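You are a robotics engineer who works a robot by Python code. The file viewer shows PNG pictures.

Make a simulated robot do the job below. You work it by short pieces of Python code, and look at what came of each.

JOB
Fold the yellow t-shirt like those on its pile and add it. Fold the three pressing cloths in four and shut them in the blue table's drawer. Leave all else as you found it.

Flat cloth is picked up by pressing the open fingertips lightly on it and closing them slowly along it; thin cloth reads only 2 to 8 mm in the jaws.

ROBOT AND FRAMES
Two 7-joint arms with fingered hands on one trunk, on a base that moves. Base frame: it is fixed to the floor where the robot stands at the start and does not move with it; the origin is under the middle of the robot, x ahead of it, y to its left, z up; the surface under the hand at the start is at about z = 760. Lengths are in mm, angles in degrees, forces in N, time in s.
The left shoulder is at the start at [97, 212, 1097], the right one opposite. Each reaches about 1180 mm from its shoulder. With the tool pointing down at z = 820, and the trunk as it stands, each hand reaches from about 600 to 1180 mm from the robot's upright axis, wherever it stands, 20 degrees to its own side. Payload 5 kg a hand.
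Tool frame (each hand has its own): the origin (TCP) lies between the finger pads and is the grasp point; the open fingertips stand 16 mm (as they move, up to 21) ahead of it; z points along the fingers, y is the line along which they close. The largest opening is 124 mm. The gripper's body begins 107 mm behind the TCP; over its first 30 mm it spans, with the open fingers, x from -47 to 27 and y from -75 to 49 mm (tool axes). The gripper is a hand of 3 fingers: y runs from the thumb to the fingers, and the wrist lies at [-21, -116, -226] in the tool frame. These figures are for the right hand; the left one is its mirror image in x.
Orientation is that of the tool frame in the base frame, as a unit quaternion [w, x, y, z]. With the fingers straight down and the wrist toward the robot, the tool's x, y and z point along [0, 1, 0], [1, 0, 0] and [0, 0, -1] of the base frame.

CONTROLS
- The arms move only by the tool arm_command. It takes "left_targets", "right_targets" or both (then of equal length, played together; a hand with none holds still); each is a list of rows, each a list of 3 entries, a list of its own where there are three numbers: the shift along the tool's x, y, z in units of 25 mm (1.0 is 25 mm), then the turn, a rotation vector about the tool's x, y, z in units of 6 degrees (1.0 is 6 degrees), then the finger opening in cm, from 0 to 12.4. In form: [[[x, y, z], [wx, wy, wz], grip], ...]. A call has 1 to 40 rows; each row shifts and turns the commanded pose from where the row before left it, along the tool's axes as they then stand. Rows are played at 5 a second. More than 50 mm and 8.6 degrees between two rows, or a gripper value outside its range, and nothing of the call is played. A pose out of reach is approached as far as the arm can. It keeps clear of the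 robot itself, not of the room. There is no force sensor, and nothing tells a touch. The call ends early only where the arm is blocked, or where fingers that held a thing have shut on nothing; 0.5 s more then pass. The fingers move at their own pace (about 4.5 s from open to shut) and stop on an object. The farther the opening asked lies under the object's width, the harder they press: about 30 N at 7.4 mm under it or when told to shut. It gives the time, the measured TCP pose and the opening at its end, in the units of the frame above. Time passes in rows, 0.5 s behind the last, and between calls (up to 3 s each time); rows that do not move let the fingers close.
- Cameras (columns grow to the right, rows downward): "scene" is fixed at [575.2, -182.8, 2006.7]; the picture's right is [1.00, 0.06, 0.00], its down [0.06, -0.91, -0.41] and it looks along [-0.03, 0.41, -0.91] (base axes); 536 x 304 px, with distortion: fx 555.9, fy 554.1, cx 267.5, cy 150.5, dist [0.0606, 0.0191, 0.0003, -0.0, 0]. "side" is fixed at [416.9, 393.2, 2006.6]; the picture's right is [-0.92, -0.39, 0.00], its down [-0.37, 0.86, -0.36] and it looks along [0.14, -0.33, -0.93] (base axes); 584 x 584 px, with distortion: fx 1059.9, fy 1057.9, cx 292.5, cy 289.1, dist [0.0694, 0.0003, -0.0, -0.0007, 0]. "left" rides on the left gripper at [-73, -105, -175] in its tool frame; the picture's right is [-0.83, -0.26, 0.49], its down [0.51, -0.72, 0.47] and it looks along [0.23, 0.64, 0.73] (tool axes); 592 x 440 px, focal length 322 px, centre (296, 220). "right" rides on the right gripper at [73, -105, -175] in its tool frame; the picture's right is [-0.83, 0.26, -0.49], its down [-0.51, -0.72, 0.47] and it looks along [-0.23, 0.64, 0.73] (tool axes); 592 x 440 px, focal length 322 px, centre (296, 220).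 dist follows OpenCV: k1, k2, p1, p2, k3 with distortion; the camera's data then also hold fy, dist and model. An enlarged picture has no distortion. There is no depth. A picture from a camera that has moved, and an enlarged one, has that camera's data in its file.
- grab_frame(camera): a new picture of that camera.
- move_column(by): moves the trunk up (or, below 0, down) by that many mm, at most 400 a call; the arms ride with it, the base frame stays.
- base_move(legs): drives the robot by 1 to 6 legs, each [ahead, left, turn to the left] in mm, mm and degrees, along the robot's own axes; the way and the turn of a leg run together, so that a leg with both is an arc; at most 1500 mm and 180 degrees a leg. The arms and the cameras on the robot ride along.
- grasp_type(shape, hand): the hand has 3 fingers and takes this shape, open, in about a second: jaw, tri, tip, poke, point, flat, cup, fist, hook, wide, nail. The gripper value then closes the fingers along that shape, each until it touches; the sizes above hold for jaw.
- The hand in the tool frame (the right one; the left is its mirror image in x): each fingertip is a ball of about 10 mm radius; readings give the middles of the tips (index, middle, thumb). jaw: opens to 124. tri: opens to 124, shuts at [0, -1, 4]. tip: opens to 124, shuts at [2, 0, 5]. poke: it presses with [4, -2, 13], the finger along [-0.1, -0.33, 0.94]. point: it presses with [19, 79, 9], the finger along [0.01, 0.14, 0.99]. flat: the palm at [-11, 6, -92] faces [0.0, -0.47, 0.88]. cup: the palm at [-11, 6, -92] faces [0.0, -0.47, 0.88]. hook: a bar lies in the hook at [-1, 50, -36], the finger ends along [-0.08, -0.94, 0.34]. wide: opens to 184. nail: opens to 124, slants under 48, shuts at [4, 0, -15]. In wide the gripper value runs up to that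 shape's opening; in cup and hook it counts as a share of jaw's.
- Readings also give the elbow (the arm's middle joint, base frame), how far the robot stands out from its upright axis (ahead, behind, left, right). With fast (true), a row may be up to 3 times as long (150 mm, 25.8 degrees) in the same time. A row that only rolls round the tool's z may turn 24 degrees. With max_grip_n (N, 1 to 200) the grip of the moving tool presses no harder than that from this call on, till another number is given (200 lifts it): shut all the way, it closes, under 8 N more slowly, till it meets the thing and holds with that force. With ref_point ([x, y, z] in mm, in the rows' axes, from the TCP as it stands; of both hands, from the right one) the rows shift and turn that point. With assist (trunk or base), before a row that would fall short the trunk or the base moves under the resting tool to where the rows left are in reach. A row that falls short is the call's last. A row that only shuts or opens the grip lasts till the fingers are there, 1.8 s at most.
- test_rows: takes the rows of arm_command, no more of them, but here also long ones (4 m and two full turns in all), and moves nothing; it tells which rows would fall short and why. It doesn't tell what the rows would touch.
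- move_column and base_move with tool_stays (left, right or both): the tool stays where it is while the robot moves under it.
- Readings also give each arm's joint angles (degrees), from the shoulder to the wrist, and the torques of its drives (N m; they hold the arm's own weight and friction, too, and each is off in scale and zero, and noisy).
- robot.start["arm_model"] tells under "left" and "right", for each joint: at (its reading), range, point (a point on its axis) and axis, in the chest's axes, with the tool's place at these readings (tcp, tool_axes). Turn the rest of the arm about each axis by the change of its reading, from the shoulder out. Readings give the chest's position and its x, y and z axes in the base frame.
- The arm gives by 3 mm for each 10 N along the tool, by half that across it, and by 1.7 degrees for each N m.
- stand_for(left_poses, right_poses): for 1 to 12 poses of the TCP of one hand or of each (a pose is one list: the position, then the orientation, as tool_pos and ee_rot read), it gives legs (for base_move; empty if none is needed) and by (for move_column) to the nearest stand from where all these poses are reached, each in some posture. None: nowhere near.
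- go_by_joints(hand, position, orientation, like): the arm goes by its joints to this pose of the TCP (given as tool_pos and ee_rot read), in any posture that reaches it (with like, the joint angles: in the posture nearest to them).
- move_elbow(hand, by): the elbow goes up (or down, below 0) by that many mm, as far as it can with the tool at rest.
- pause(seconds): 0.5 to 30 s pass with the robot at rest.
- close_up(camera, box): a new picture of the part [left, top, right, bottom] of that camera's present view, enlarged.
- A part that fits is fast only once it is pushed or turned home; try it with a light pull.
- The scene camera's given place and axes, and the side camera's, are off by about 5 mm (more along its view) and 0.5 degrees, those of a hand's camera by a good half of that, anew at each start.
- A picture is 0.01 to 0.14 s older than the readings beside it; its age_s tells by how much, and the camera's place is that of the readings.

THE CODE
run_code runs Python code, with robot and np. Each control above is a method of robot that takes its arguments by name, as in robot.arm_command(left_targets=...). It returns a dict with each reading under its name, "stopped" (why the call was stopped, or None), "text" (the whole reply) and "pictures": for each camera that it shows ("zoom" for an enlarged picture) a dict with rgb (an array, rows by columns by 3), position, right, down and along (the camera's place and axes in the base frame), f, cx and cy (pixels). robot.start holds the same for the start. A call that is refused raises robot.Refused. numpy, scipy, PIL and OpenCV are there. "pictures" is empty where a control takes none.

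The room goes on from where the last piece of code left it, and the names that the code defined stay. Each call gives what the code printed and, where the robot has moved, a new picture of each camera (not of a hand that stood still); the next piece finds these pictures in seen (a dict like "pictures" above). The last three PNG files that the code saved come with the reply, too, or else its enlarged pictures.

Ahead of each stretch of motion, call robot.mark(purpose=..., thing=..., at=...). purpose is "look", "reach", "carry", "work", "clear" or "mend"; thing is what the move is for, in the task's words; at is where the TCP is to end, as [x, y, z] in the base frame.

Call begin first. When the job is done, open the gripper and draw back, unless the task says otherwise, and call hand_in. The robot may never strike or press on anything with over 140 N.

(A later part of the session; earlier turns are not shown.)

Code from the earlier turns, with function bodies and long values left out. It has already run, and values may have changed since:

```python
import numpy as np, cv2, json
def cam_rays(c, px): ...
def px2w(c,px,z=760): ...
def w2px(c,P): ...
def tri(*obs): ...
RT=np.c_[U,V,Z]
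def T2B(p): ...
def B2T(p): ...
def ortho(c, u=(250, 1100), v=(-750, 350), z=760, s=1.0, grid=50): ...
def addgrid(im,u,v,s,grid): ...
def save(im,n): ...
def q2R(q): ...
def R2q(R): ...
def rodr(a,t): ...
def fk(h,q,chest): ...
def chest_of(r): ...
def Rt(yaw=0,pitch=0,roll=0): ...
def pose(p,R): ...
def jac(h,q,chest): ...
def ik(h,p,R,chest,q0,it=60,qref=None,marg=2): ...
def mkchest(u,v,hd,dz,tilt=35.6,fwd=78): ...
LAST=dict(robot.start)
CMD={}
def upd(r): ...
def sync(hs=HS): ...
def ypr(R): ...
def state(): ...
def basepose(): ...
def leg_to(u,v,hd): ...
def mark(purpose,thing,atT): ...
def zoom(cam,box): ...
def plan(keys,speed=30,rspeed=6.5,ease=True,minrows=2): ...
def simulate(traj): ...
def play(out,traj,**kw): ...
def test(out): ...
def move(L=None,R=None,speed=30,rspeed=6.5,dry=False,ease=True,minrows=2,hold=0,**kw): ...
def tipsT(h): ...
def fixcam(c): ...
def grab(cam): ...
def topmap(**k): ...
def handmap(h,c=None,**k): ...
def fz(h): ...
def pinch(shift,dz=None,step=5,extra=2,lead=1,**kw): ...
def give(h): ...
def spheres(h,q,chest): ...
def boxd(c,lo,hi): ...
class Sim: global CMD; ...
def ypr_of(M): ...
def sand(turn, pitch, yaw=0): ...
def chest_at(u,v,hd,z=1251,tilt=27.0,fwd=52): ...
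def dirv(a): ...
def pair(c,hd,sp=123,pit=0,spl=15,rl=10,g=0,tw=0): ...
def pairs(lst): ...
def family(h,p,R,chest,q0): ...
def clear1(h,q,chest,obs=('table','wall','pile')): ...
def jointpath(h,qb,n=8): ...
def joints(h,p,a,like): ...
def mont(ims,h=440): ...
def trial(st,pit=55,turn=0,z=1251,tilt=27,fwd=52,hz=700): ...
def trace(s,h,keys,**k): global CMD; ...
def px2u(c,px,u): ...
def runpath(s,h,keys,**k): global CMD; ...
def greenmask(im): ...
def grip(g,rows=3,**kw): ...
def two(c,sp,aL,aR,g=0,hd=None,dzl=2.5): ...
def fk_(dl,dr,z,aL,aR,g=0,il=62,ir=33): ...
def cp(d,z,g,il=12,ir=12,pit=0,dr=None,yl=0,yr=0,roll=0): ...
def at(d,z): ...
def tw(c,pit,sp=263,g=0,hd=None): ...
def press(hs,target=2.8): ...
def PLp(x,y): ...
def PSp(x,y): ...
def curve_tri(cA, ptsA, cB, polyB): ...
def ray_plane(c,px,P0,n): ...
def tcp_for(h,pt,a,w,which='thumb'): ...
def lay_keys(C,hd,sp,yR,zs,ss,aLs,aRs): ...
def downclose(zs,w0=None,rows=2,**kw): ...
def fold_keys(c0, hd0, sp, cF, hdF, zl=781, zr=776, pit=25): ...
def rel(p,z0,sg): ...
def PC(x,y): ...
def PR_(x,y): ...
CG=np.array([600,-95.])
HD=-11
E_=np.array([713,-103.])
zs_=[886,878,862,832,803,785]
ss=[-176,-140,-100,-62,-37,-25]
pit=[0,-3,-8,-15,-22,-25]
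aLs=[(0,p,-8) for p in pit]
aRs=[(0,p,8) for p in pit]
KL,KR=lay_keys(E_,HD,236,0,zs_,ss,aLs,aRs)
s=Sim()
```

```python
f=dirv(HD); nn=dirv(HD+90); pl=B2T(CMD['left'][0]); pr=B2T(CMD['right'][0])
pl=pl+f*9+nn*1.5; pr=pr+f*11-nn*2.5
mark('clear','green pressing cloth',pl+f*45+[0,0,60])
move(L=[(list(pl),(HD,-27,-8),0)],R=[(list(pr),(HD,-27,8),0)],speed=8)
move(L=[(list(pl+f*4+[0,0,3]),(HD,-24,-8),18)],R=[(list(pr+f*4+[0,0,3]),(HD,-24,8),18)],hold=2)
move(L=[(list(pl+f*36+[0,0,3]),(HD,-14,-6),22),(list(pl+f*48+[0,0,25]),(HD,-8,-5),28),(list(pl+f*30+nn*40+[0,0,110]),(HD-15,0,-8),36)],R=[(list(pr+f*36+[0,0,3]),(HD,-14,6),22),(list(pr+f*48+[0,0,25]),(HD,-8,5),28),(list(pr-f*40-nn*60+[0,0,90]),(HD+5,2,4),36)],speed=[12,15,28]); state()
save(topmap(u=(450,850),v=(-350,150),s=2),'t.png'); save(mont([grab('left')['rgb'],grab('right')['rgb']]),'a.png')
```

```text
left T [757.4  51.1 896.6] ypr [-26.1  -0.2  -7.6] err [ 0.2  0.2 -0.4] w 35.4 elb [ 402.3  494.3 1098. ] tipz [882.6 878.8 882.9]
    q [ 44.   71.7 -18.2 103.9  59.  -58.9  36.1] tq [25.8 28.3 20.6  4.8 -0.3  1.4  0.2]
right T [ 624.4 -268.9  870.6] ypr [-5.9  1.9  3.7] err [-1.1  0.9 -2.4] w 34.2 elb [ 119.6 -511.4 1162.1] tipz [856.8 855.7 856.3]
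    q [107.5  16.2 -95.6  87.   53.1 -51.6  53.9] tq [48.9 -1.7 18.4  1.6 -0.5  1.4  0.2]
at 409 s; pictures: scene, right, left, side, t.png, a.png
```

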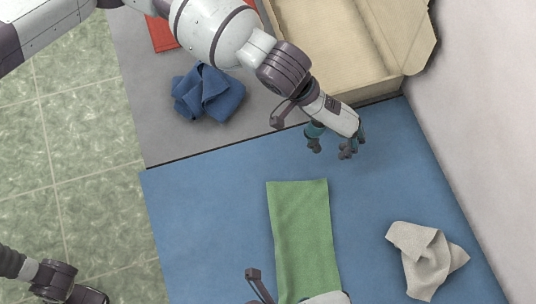

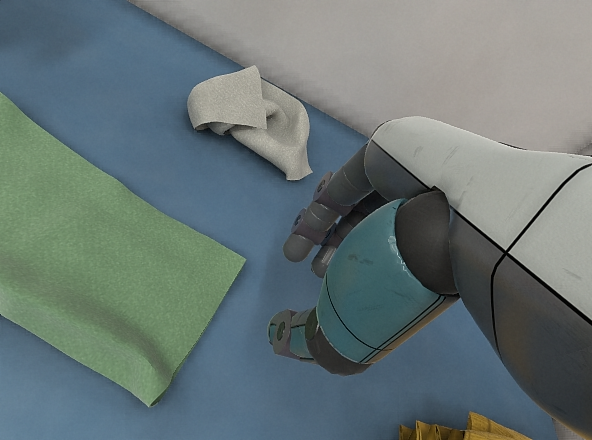

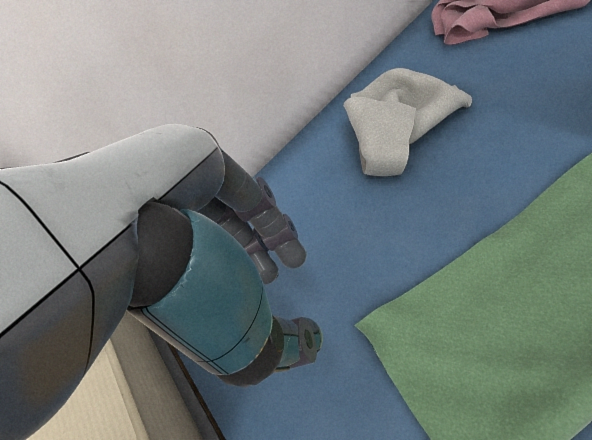

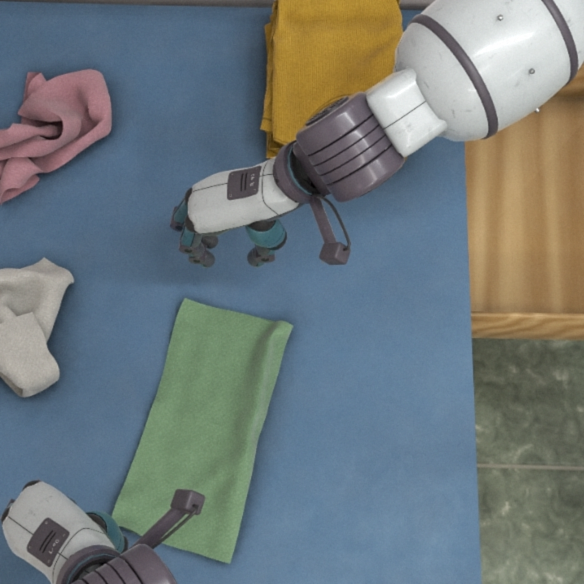

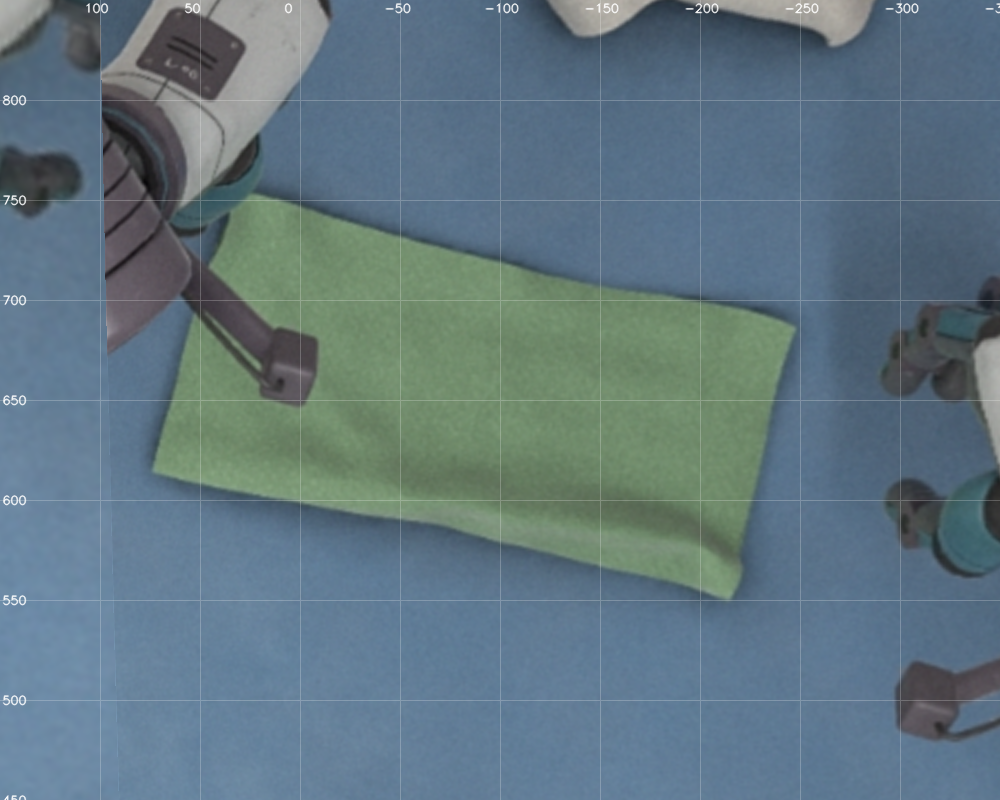

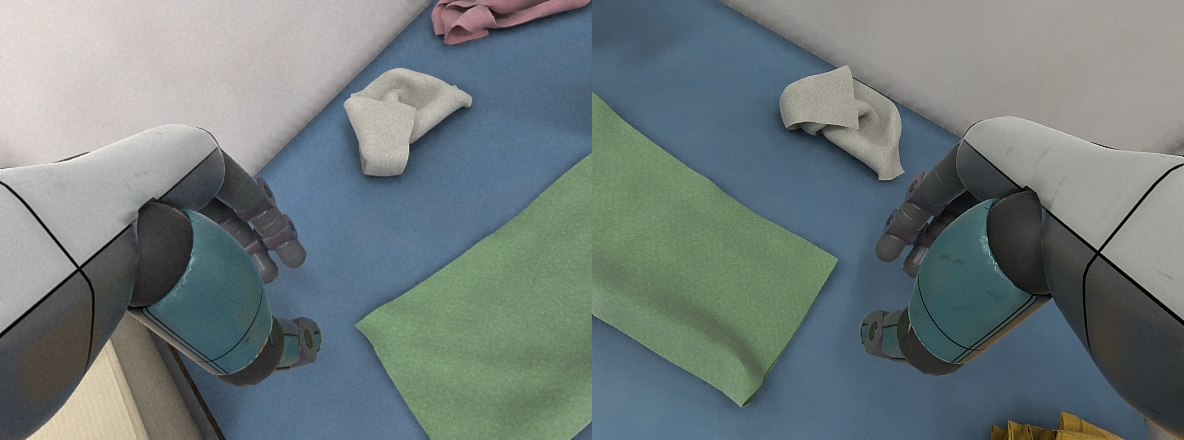

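```python
zr=zoom('right',[90,230,290,420]); zs=fixcam(zoom('side',[150,270,320,400])); zc=fixcam(zoom('scene',[255,165,345,225])); zl=zoom('left',[330,260,500,420])
save(mont([zr['rgb'],zs['rgb']],600),'a.png'); save(mont([zc['rgb'],zl['rgb']],480),'b.png')
```

```text
at 409 s; pictures: a.png, b.png
```

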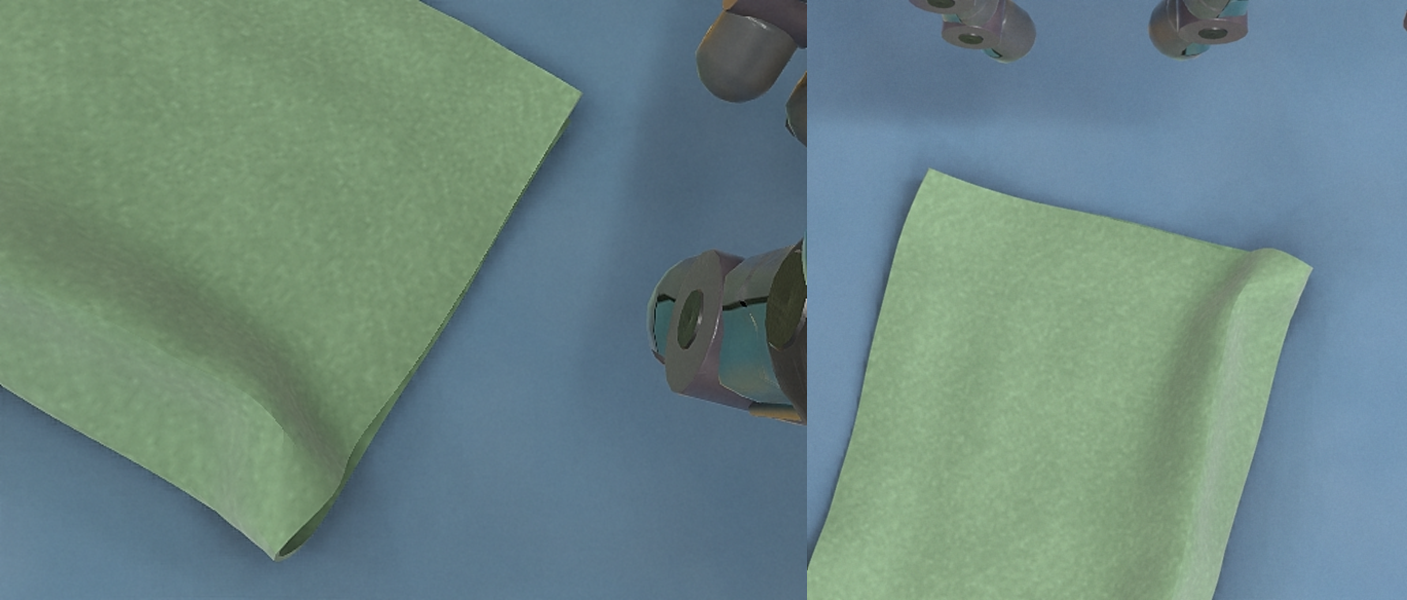

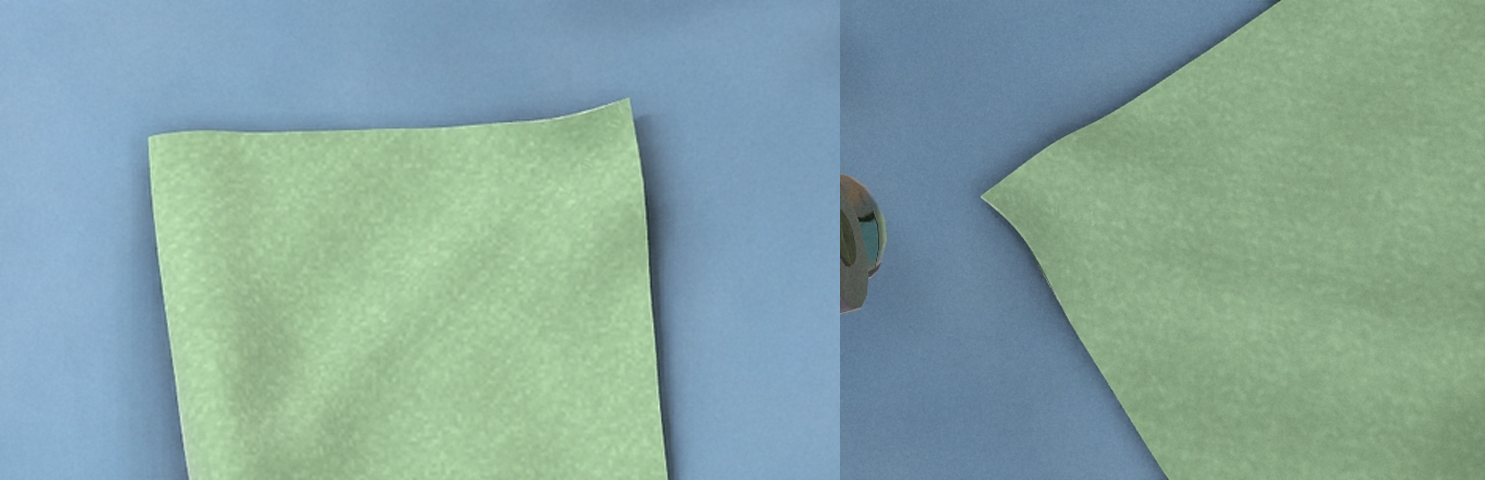

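```python
HD=-12.5; pF=np.array([557,-190.5,0])+dirv(HD)*14; aF=(HD,2,0)
KL=[((660,-70,880),(-20,1,-4),36),(list(pF+[0,0,808]),aF,36)]
KR=[((620,-350,940),(-8,2,20),38),((640,-400,1010),(-12,0,42),40)]
s=Sim(); s.move(L=KL,R=KR); s.move(L=[(list(pF+[0,0,778]),aF,36)]); s.move(L=[((590,-170,900),(HD,2,-20),0),((640,-130,1130),(HD,0,-55),0)]); s.move(R=[((640,-250,1040),(-12,0,45),30)])
mark('reach','green pressing cloth',pF+[0,0,808])
move(L=KL,R=KR); state()
save(mont([handmap('left',half=100,s=2.8,z=766),zoom('left',[230,200,450,365])['rgb']],560),'a.png')
```

```text
13 rows | l-bluecloth:35(elbow,12), r-wall:57(elbow,8)
     left err 0.2 lim (np.float64(21.0), 6) q [ 57.  39. -42. 116.  13. -94.  68.] elb [409. 281. 921.]
     right err 0.1 lim (np.float64(40.0), 2) q [103.  26. -76.  72. 102. -45.  23.] elb [  50. -558. 1144.]
 3 rows | l-bluecloth:31(elbow,2)
     left err 0.1 lim (np.float64(22.0), 6) q [ 55.  39. -43. 114.  11. -91.  69.] elb [401. 285. 913.]
 14 rows | l-bluecloth:34(elbow,0)
     left err 0.1 lim (np.float64(19.0), 4) q [ 47.  54.   1. 122.  61. -64.  75.] elb [404. 411. 989.]
 7 rows | 
     right err 0.2 lim (np.float64(46.0), 2) q [107.  23. -82.  86.  89. -38.  48.] elb [  74. -547. 1166.]
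left T [ 570.7 -193.2  807.5] ypr [-12.7   2.    0. ] err [ 0.   0.3 -0.5] w 35.4 elb [409.  281.8 920. ] tipz [793.3 792.8 792.7]
    q [ 56.6  39.3 -41.5 115.6  13.2 -94.2  67.6] tq [31.8 11.6 15.   8.5 -1.2  0.6  0.2]
right T [ 638.5 -399.3 1007.2] ypr [-11.9   0.   42. ] err [-1.5  0.7 -2.8] w 39.0 elb [  49.  -558.9 1142. ] tipz [999.9 982.8 995. ]
    q [102.9  26.  -75.9  72.2 101.5 -45.1  23.4] tq [52.   0.8 16.6  3.5  0.7  1.9  0.1]
at 412 s; pictures: scene, right, left, side, a.png
```

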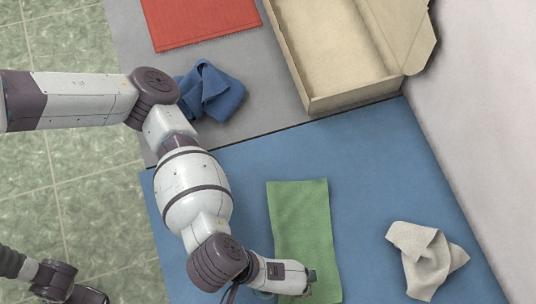

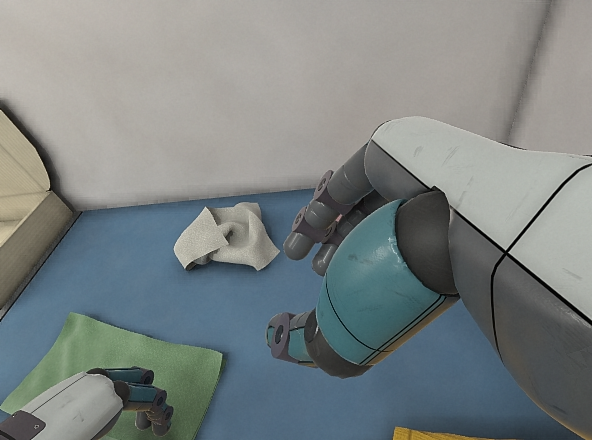

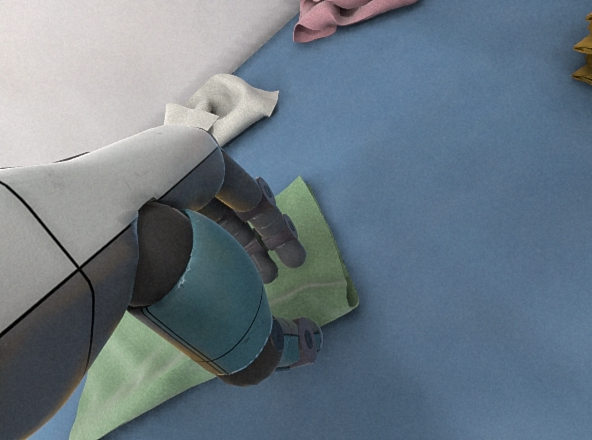

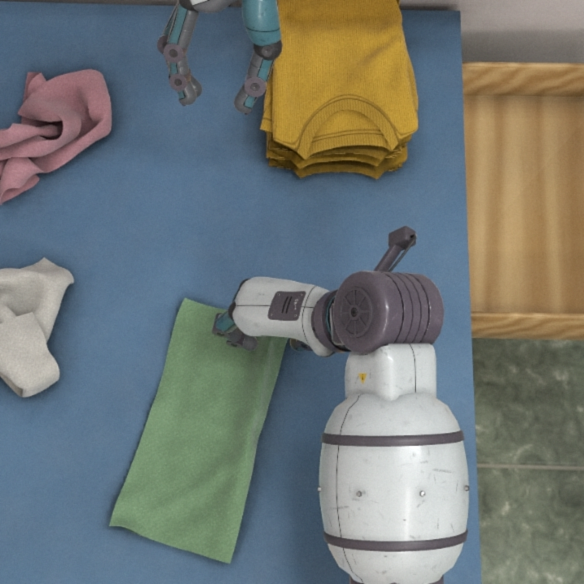

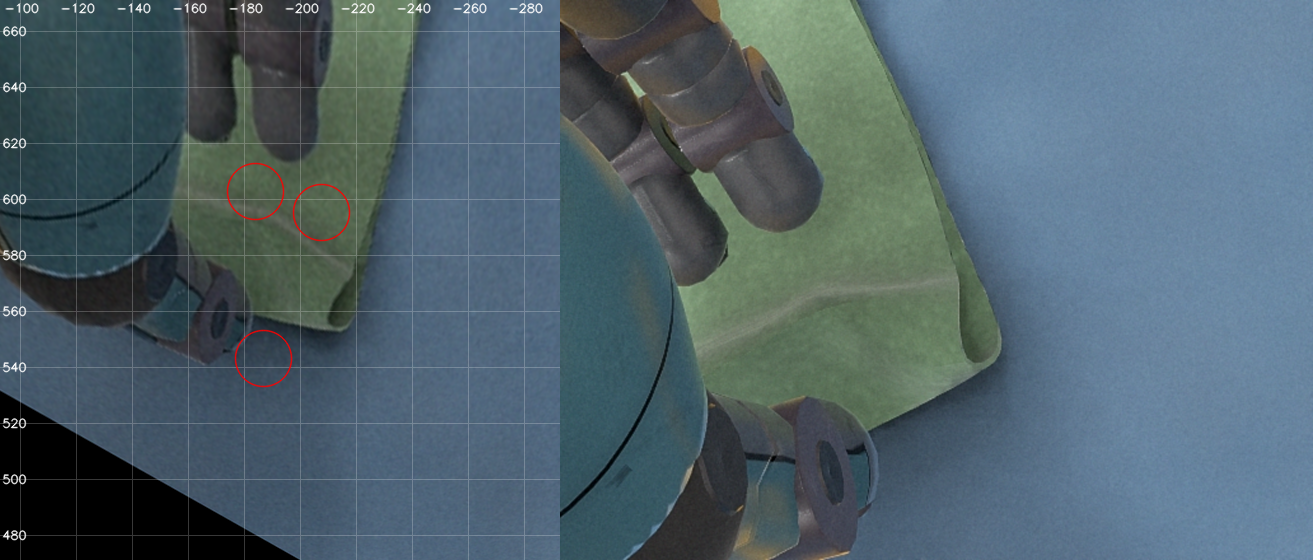

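```python
mark('reach','green pressing cloth',pF+[0,0,777])
move(L=[(list(pF+[0,0,777.5]),aF,36)],speed=12)
press(['left'],2.2)
r=downclose({'left':CMD['left'][0][2]},rows=2,max_grip_n=20)
state(); print(LAST['left_fingertips'])
save(mont([zoom('left',[230,180,450,365])['rgb'],zoom('right',[60,300,260,440])['rgb']],560),'a.png')
```

```text
give {'left': 1.2}
  give {'left': 2.1}
left T [ 570.6 -194.5  779.3] ypr [-12.7   1.9  -0.2] err [-0.  -0.9  2.8] w 0.0 elb [399.5 284.5 911.1] tipz [763.8 766.  763.9]
    q [ 54.7  38.8 -41.9 113.6  11.6 -91.2  68.1] tq [25.6 12.1 12.8  7.1 -0.5 -0.2 -0.1]
right T [ 638.  -399.3 1007.7] ypr [-11.9   0.   42. ] err [-2.   0.7 -2.3] w 39.0 elb [  48.9 -558.6 1142.1] tipz [1000.4  983.3  995.5]
    q [102.9  26.  -75.9  72.2 101.5 -45.1  23.5] tq [53.1  0.4 17.3  3.1  0.7  1.8 -0.1]
[[-3.9, 4.0, 5.6], [15.5, 1.4, 3.3], [2.7, -13.2, 4.9]]
at 417 s; pictures: scene, left, side, a.png
```

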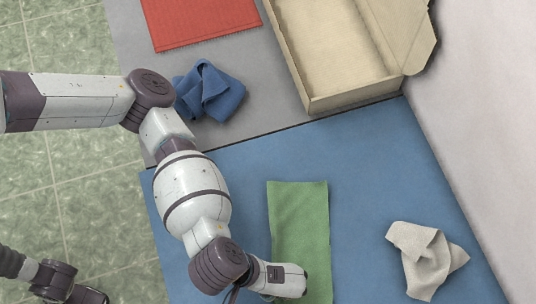

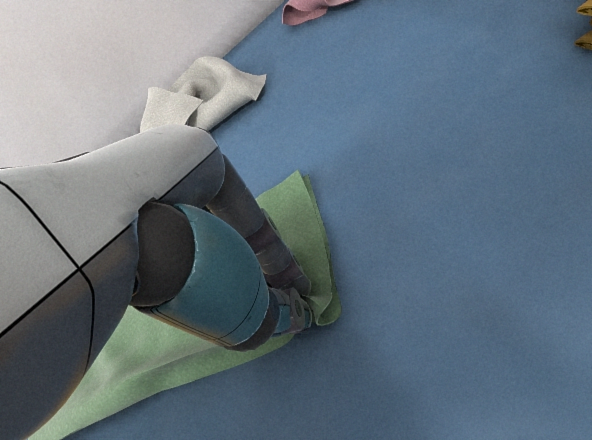

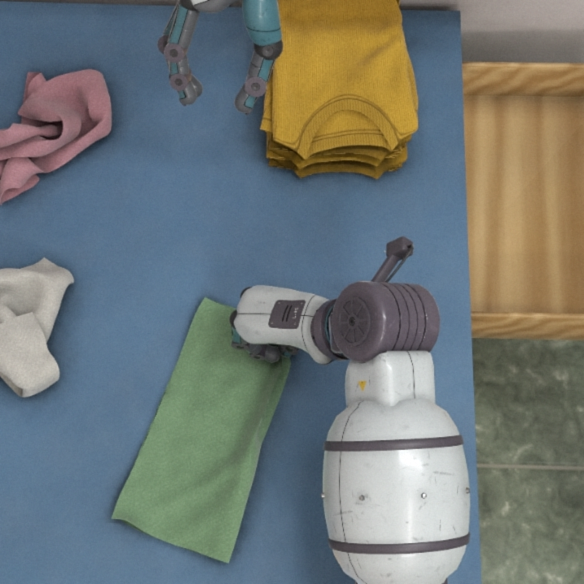

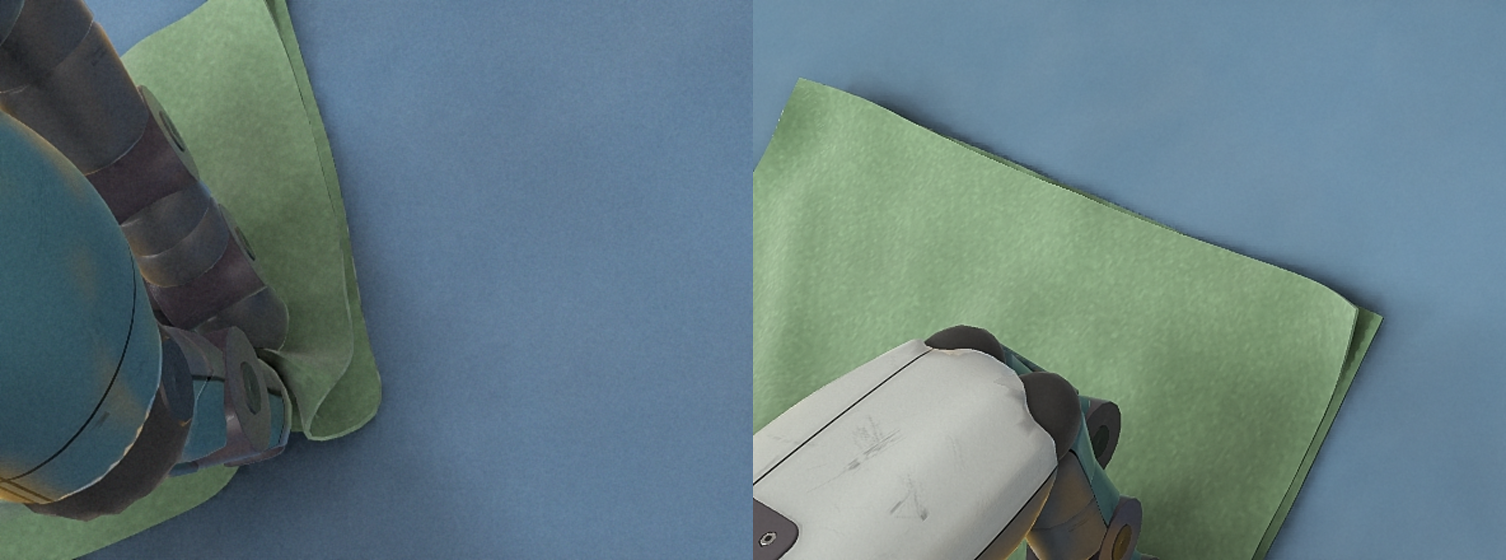

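```python
mark('work','green pressing cloth',pF+[8,8,850])
move(L=[(list(pF+[0,0,800]),aF,0),(list(pF+[12,8,850]),(HD,4,-10),0)],speed=[9,16]); state()
save(mont([zoom('left',[200,170,470,400])['rgb'],zoom('right',[20,280,240,440])['rgb']],560),'a.png')
```

```text
left T [ 583.  -185.5  849.4] ypr [-12.5   3.8  -9.8] err [ 0.4  0.  -0.6] w 0.0 elb [403.8 317.  928. ] tipz [835.7 833.6 833.3]
    q [ 53.2  42.8 -34.4 119.7  17.5 -87.6  70.3] tq [29.6 14.2 16.2  9.1 -1.   0.9  0.2]
right T [ 638.5 -399.4 1007.2] ypr [-12.1  -0.   42. ] err [-1.5  0.6 -2.8] w 39.0 elb [  48.8 -558.5 1143. ] tipz [999.9 982.8 995. ]
    q [102.9  26.  -75.9  72.2 101.5 -45.1  23.4] tq [53.9 -0.3 17.4  3.   0.6  1.7  0.1]
at 419 s; pictures: scene, left, side, a.png
```

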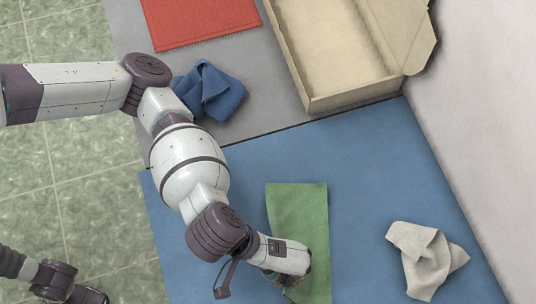

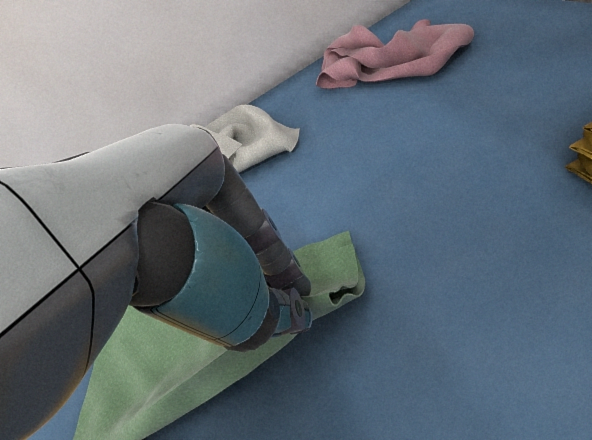

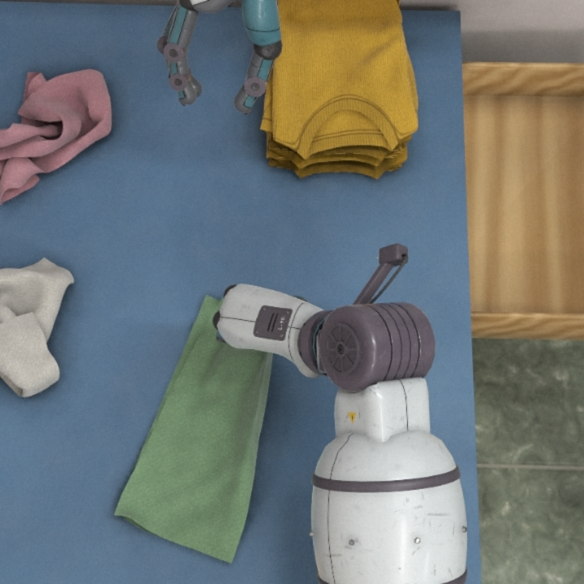

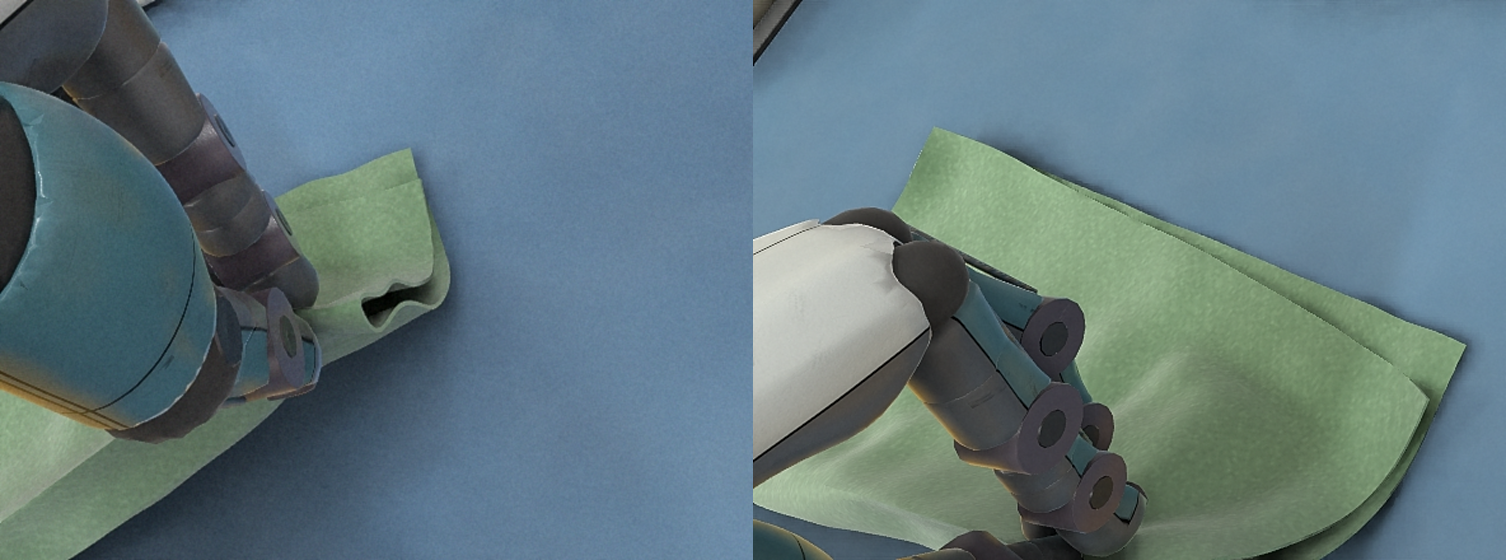

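```python
zl=zoom('left',[250,215,400,345]); zc=fixcam(zoom('scene',[250,240,350,304])); zs=fixcam(zoom('side',[180,280,300,400])); zr=zoom('right',[60,340,240,440])
save(mont([zl['rgb'],zc['rgb']],500),'a.png'); save(mont([zs['rgb'],zr['rgb']],500),'b.png'); print(LAST['left_fingertips'])
print(w2px(zr,T2B(tipsT('left'))),w2px(zc,T2B(tipsT('left'))))
```

```text
[[-4.0, 3.1, 4.7], [15.5, 1.4, 3.3], [2.7, -13.2, 4.9]]
[[207.8 412.6]
 [160.2 403.3]
 [162.7 470.2]] [[226.  226. ]
 [216.5 182. ]
 [186.6 215.8]]
at 419 s; pictures: a.png, b.png
```

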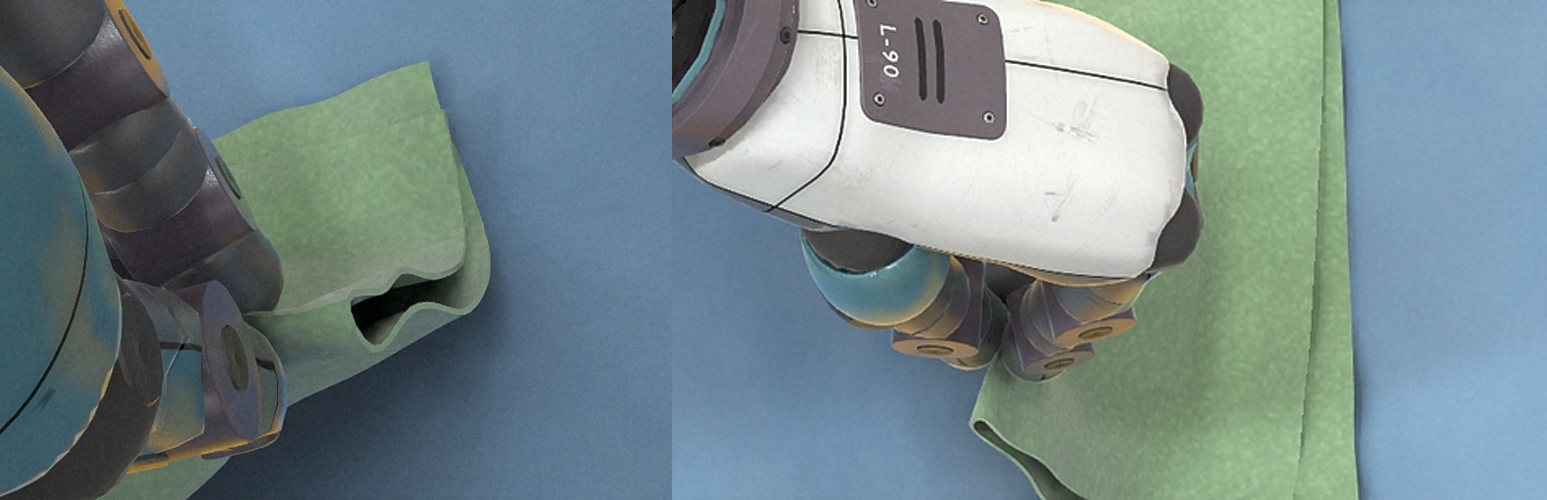

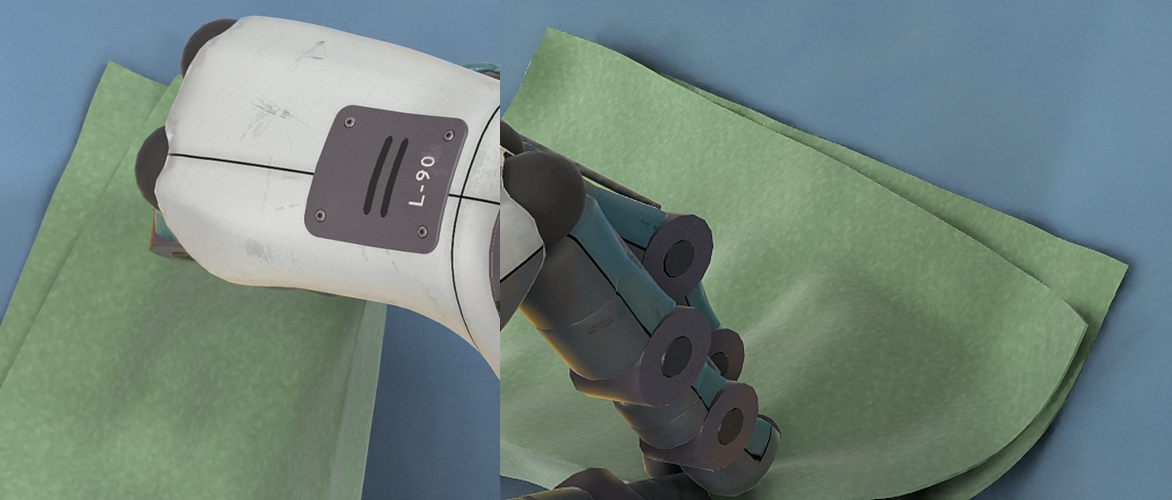

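```python
KL=[((598,-160,925),(HD,3,-24),0),((622,-115,1025),(HD,2,-42),0),((650,-110,1130),(HD,0,-56),0)]
KR=[((635,-380,1015),(-12,0,44),40),((630,-350,1025),(-12,0,48),42),((625,-320,1040),(-12,0,52),44)]
s=Sim(); s.move(L=KL,R=KR,speed=22)
mark('work','green pressing cloth',KL[-1][0])
move(L=KL,R=KR,speed=22,hold=3); state()
```

```text
16 rows | l-bluecloth:47(elbow,0), r-wall:58(elbow,15)
     left err 0.3 lim (np.float64(18.0), 4) q [ 44.  56.   4. 121.  64. -61.  73.] elb [396. 433. 998.]
     right err 0.1 lim (np.float64(49.0), 2) q [101.  27. -75.  82. 102. -40.  33.] elb [  37. -562. 1130.]
left T [ 650.5 -109.9 1129.3] ypr [-12.2  -0.2 -55.7] err [ 0.5  0.1 -0.7] w 0.0 elb [ 396.6  434.1 1000.8] tipz [1120.8 1103.1 1114.3]
    q [ 44.1  56.3   3.2 120.6  63.9 -61.3  73.2] tq [24.9 23.8 17.1  6.2 -0.4  2.2  0.2]
right T [ 623.9 -319.  1036.6] ypr [-12.1  -0.1  51.9] err [-1.1  1.  -3.4] w 43.8 elb [  36.5 -560.2 1125. ] tipz [1030.8 1010.6 1024.9]
    q [100.2  27.2 -74.1  81.9 101.  -39.9  33.6] tq [50.6  0.1 18.5  3.8  0.7  1.9 -0. ]
at 423 s; pictures: scene, right, left, side
```

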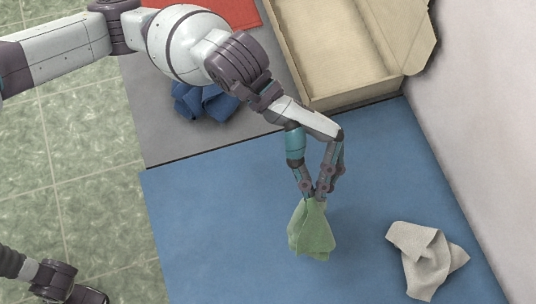

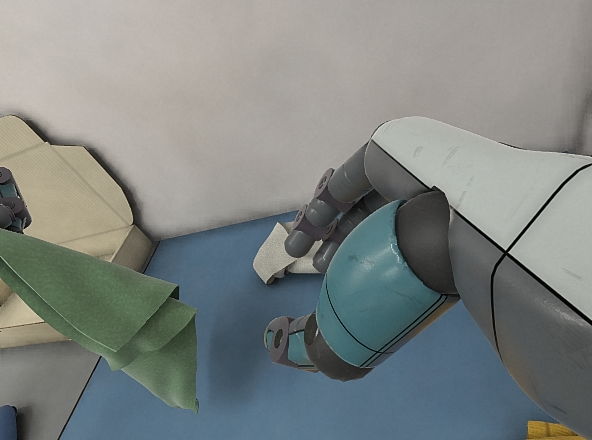

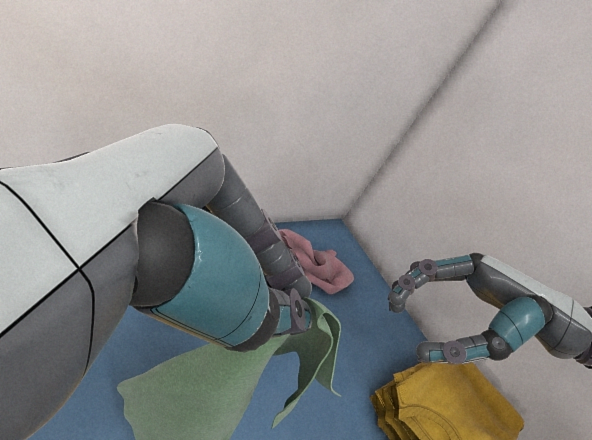

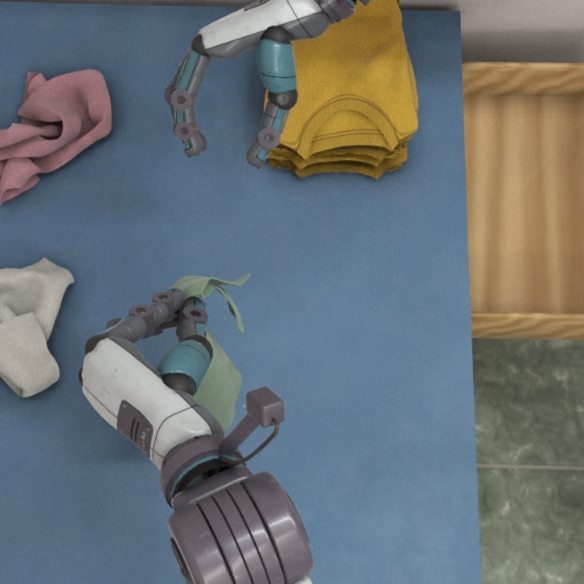

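```python
zr=zoom('right',[0,200,280,430]); zs=fixcam(zoom('side',[150,250,290,390])); zc=fixcam(zoom('scene',[270,180,360,270])); zl=zoom('left',[220,280,400,440])
save(mont([zr['rgb'],zs['rgb']],600),'a.png'); save(mont([zc['rgb'],zl['rgb']],500),'b.png')
```

```text
at 426 s; pictures: a.png, b.png
```

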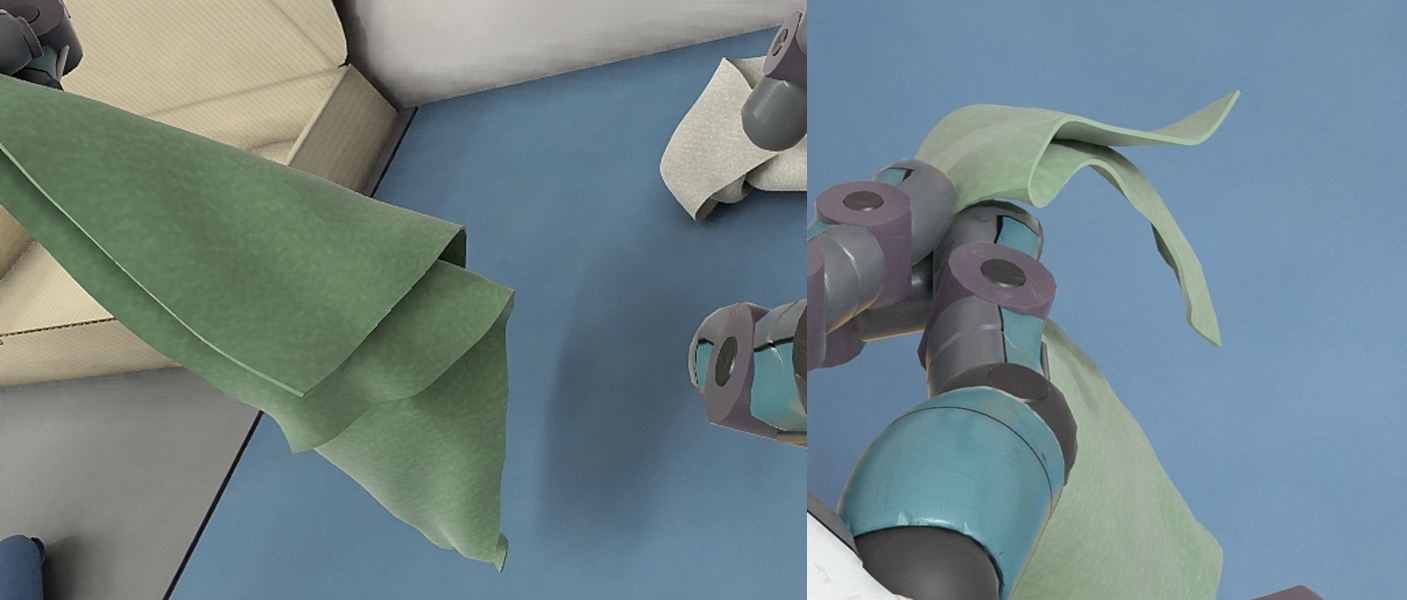

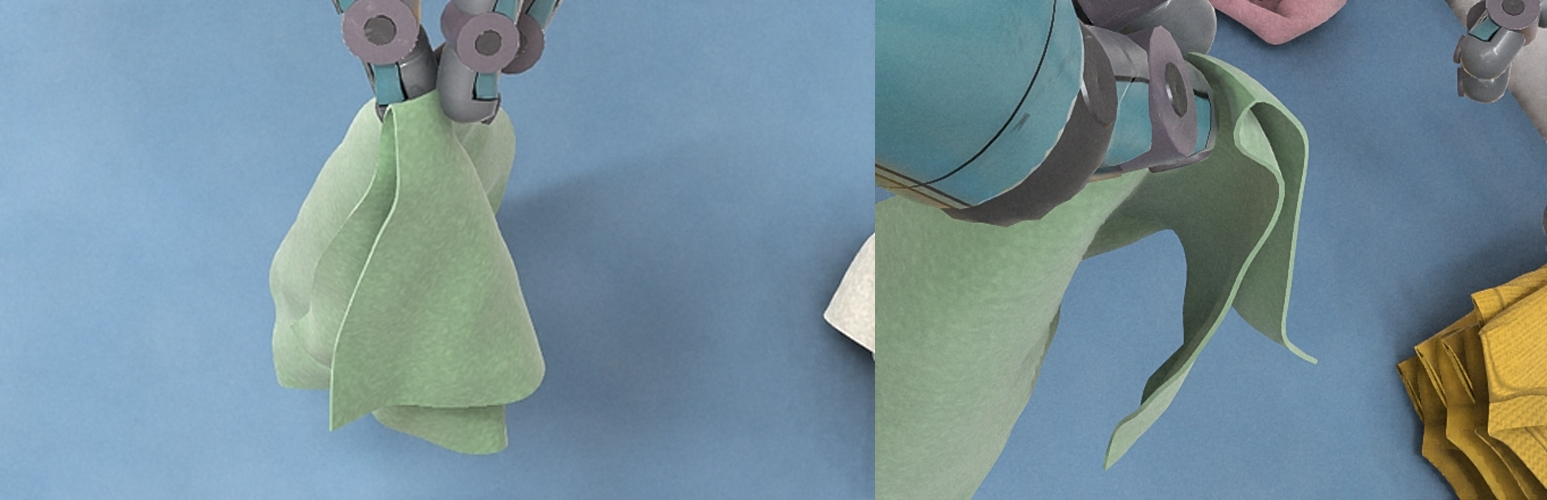

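```python
def PRr(x,y): return (x*440/600,y*440/600)
def PCc(x,y): return (x*306/500,y*306/500)
def PLl(x,y): return ((x-875)*440/500,y*440/500)
X,e=tri((zr,PRr(302,395)),(zs,PSp(1240,91)),(zc,PCc(331,431)),(zl,PLl(1317,362))); print('T1',B2T(X),e)
X,e=tri((zr,PRr(295,453)),(zs,PSp(1221,346)),(zl,PLl(1106,468))); print('B1',B2T(X),e)
for o in curve_tri(zr,[PRr(250,368),PRr(200,335),PRr(130,270),PRr(60,205),PRr(5,150)],zs,[PSp(*p) for p in [(1240,91),(1200,143),(1150,133),(1100,125),(1060,122),(1035,165)]]): print('T up',o)
for o in curve_tri(zr,[PRr(275,420),PRr(240,388),PRr(170,358),PRr(100,305),PRr(30,225)],zs,[PSp(*p) for p in [(1221,346),(1192,310),(1180,265),(1150,215),(1115,180),(1085,165),(1040,205)]]): print('B up',o)
for o in curve_tri(zr,[PRr(350,350),PRr(400,297),PRr(462,227)],zc,[PCc(*p) for p in [(331,431),(375,408),(450,406),(520,400),(545,370)]]): print('T bot',o)
```

```text
T1 [ 590.9 -176.6 1034.7] [4.5, 1.0, 1.3, 4.0]
B1 [ 595.2 -130.1  989. ] [4.6, 1.2, 3.6]
T up (array([ 601.7, -160.9, 1041.2]), [0.0, 0.0])
T up (array([ 604.6, -155.6, 1056.5]), [0.0, 0.0])
T up (array([ 612.5, -148.3, 1079.3]), [0.0, 0.0])
T up (array([ 620.3, -140.9, 1100.7]), [0.0, 0.0])
T up (array([ 628.6, -128.7, 1115. ]), [1.4, 1.4])
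B up (array([ 602.5, -137.9, 1007.9]), [0.0, 0.0])
B up (array([ 604.8, -139.4, 1025.7]), [0.0, 0.0])
B up (array([ 604.6, -133.7, 1047.2]), [0.1, 0.1])
B up (array([ 608.2, -132.2, 1072.4]), [0.0, 0.0])
B up (array([ 616.8, -130.7, 1099.2]), [0.0, 0.0])
T bot (array([ 615.7, -171.8, 1020.7]), [0.2, 0.2])
T bot (array([ 636.6, -176.3, 1014.8]), [0.2, 0.2])
T bot (array([ 672.5, -172.5,  998.8]), [3.1, 3.1])
at 426 s; pictures: none, as the robot has not moved
```

```python
aR=(88,-12,-52); Rm=RT.T@Rt(*aR); print(Rm.T)
G_=np.array([622,-164,1046.]); tcp=G_-Rm@np.array([-3,7,4.]); pre=tcp-Rm[:,2]*0+np.array([-58,-2,8])
KR=[((560,-290,1060),(35,-4,5),34),(list(pre+[0,-25,0]),(80,-10,-42),28),(list(pre),aR,26)]
s=Sim(); s.move(R=KR,rspeed=8); s.move(R=[(list(tcp),aR,26)]); print(tcp,pre)
```

```text
[[-0.6  0.  -0.8]
 [ 0.2  1.  -0.1]
 [ 0.8 -0.2 -0.6]]
 20 rows | 
     right err 0.0 lim (np.float64(31.0), 4) q [111.  24. -86. 113.  58. -43. -38.] elb [  72. -553. 1196.]
 4 rows | 
     right err 0.2 lim (np.float64(33.0), 4) q [111.  19. -87. 103.  61. -41. -43.] elb [ 107. -528. 1197.]
[ 615.7 -169.8 1046.9] [ 557.7 -171.8 1054.9]
at 426 s; pictures: none, as the robot has not moved
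```

```python
mark('mend','green pressing cloth',pre)
move(R=KR,rspeed=8); state()
zr=zoom('right',[130,170,400,400]); zs=fixcam(zoom('side',[170,210,330,370])); zl=zoom('left',[220,260,460,440])
save(mont([zr['rgb'],zs['rgb']],600),'a.png'); save(zl['rgb'],'b.png')
```

```text
left T [ 650.4 -110.  1129.2] ypr [-12.2  -0.2 -55.7] err [ 0.4  0.  -0.8] w 0.0 elb [ 397.5  433.7 1000.1] tipz [1120.7 1103.  1114.2]
    q [ 44.3  56.3   3.2 120.7  64.  -61.4  73.3] tq [25.9 24.1 17.4  5.3 -0.4  2.2  0. ]
right T [ 556.5 -171.  1052.3] ypr [ 87.9 -11.9 -52. ] err [-1.2  0.8 -2.6] w 26.4 elb [  72.3 -554.1 1198. ] tipz [1030.3 1048.7 1042.3]
    q [111.2  23.9 -86.4 112.8  57.2 -42.9 -36.8] tq [42.1 -0.4 19.3  0.2 -0.1  1.7  0.1]
at 431 s; pictures: scene, right, side, a.png, b.png
```

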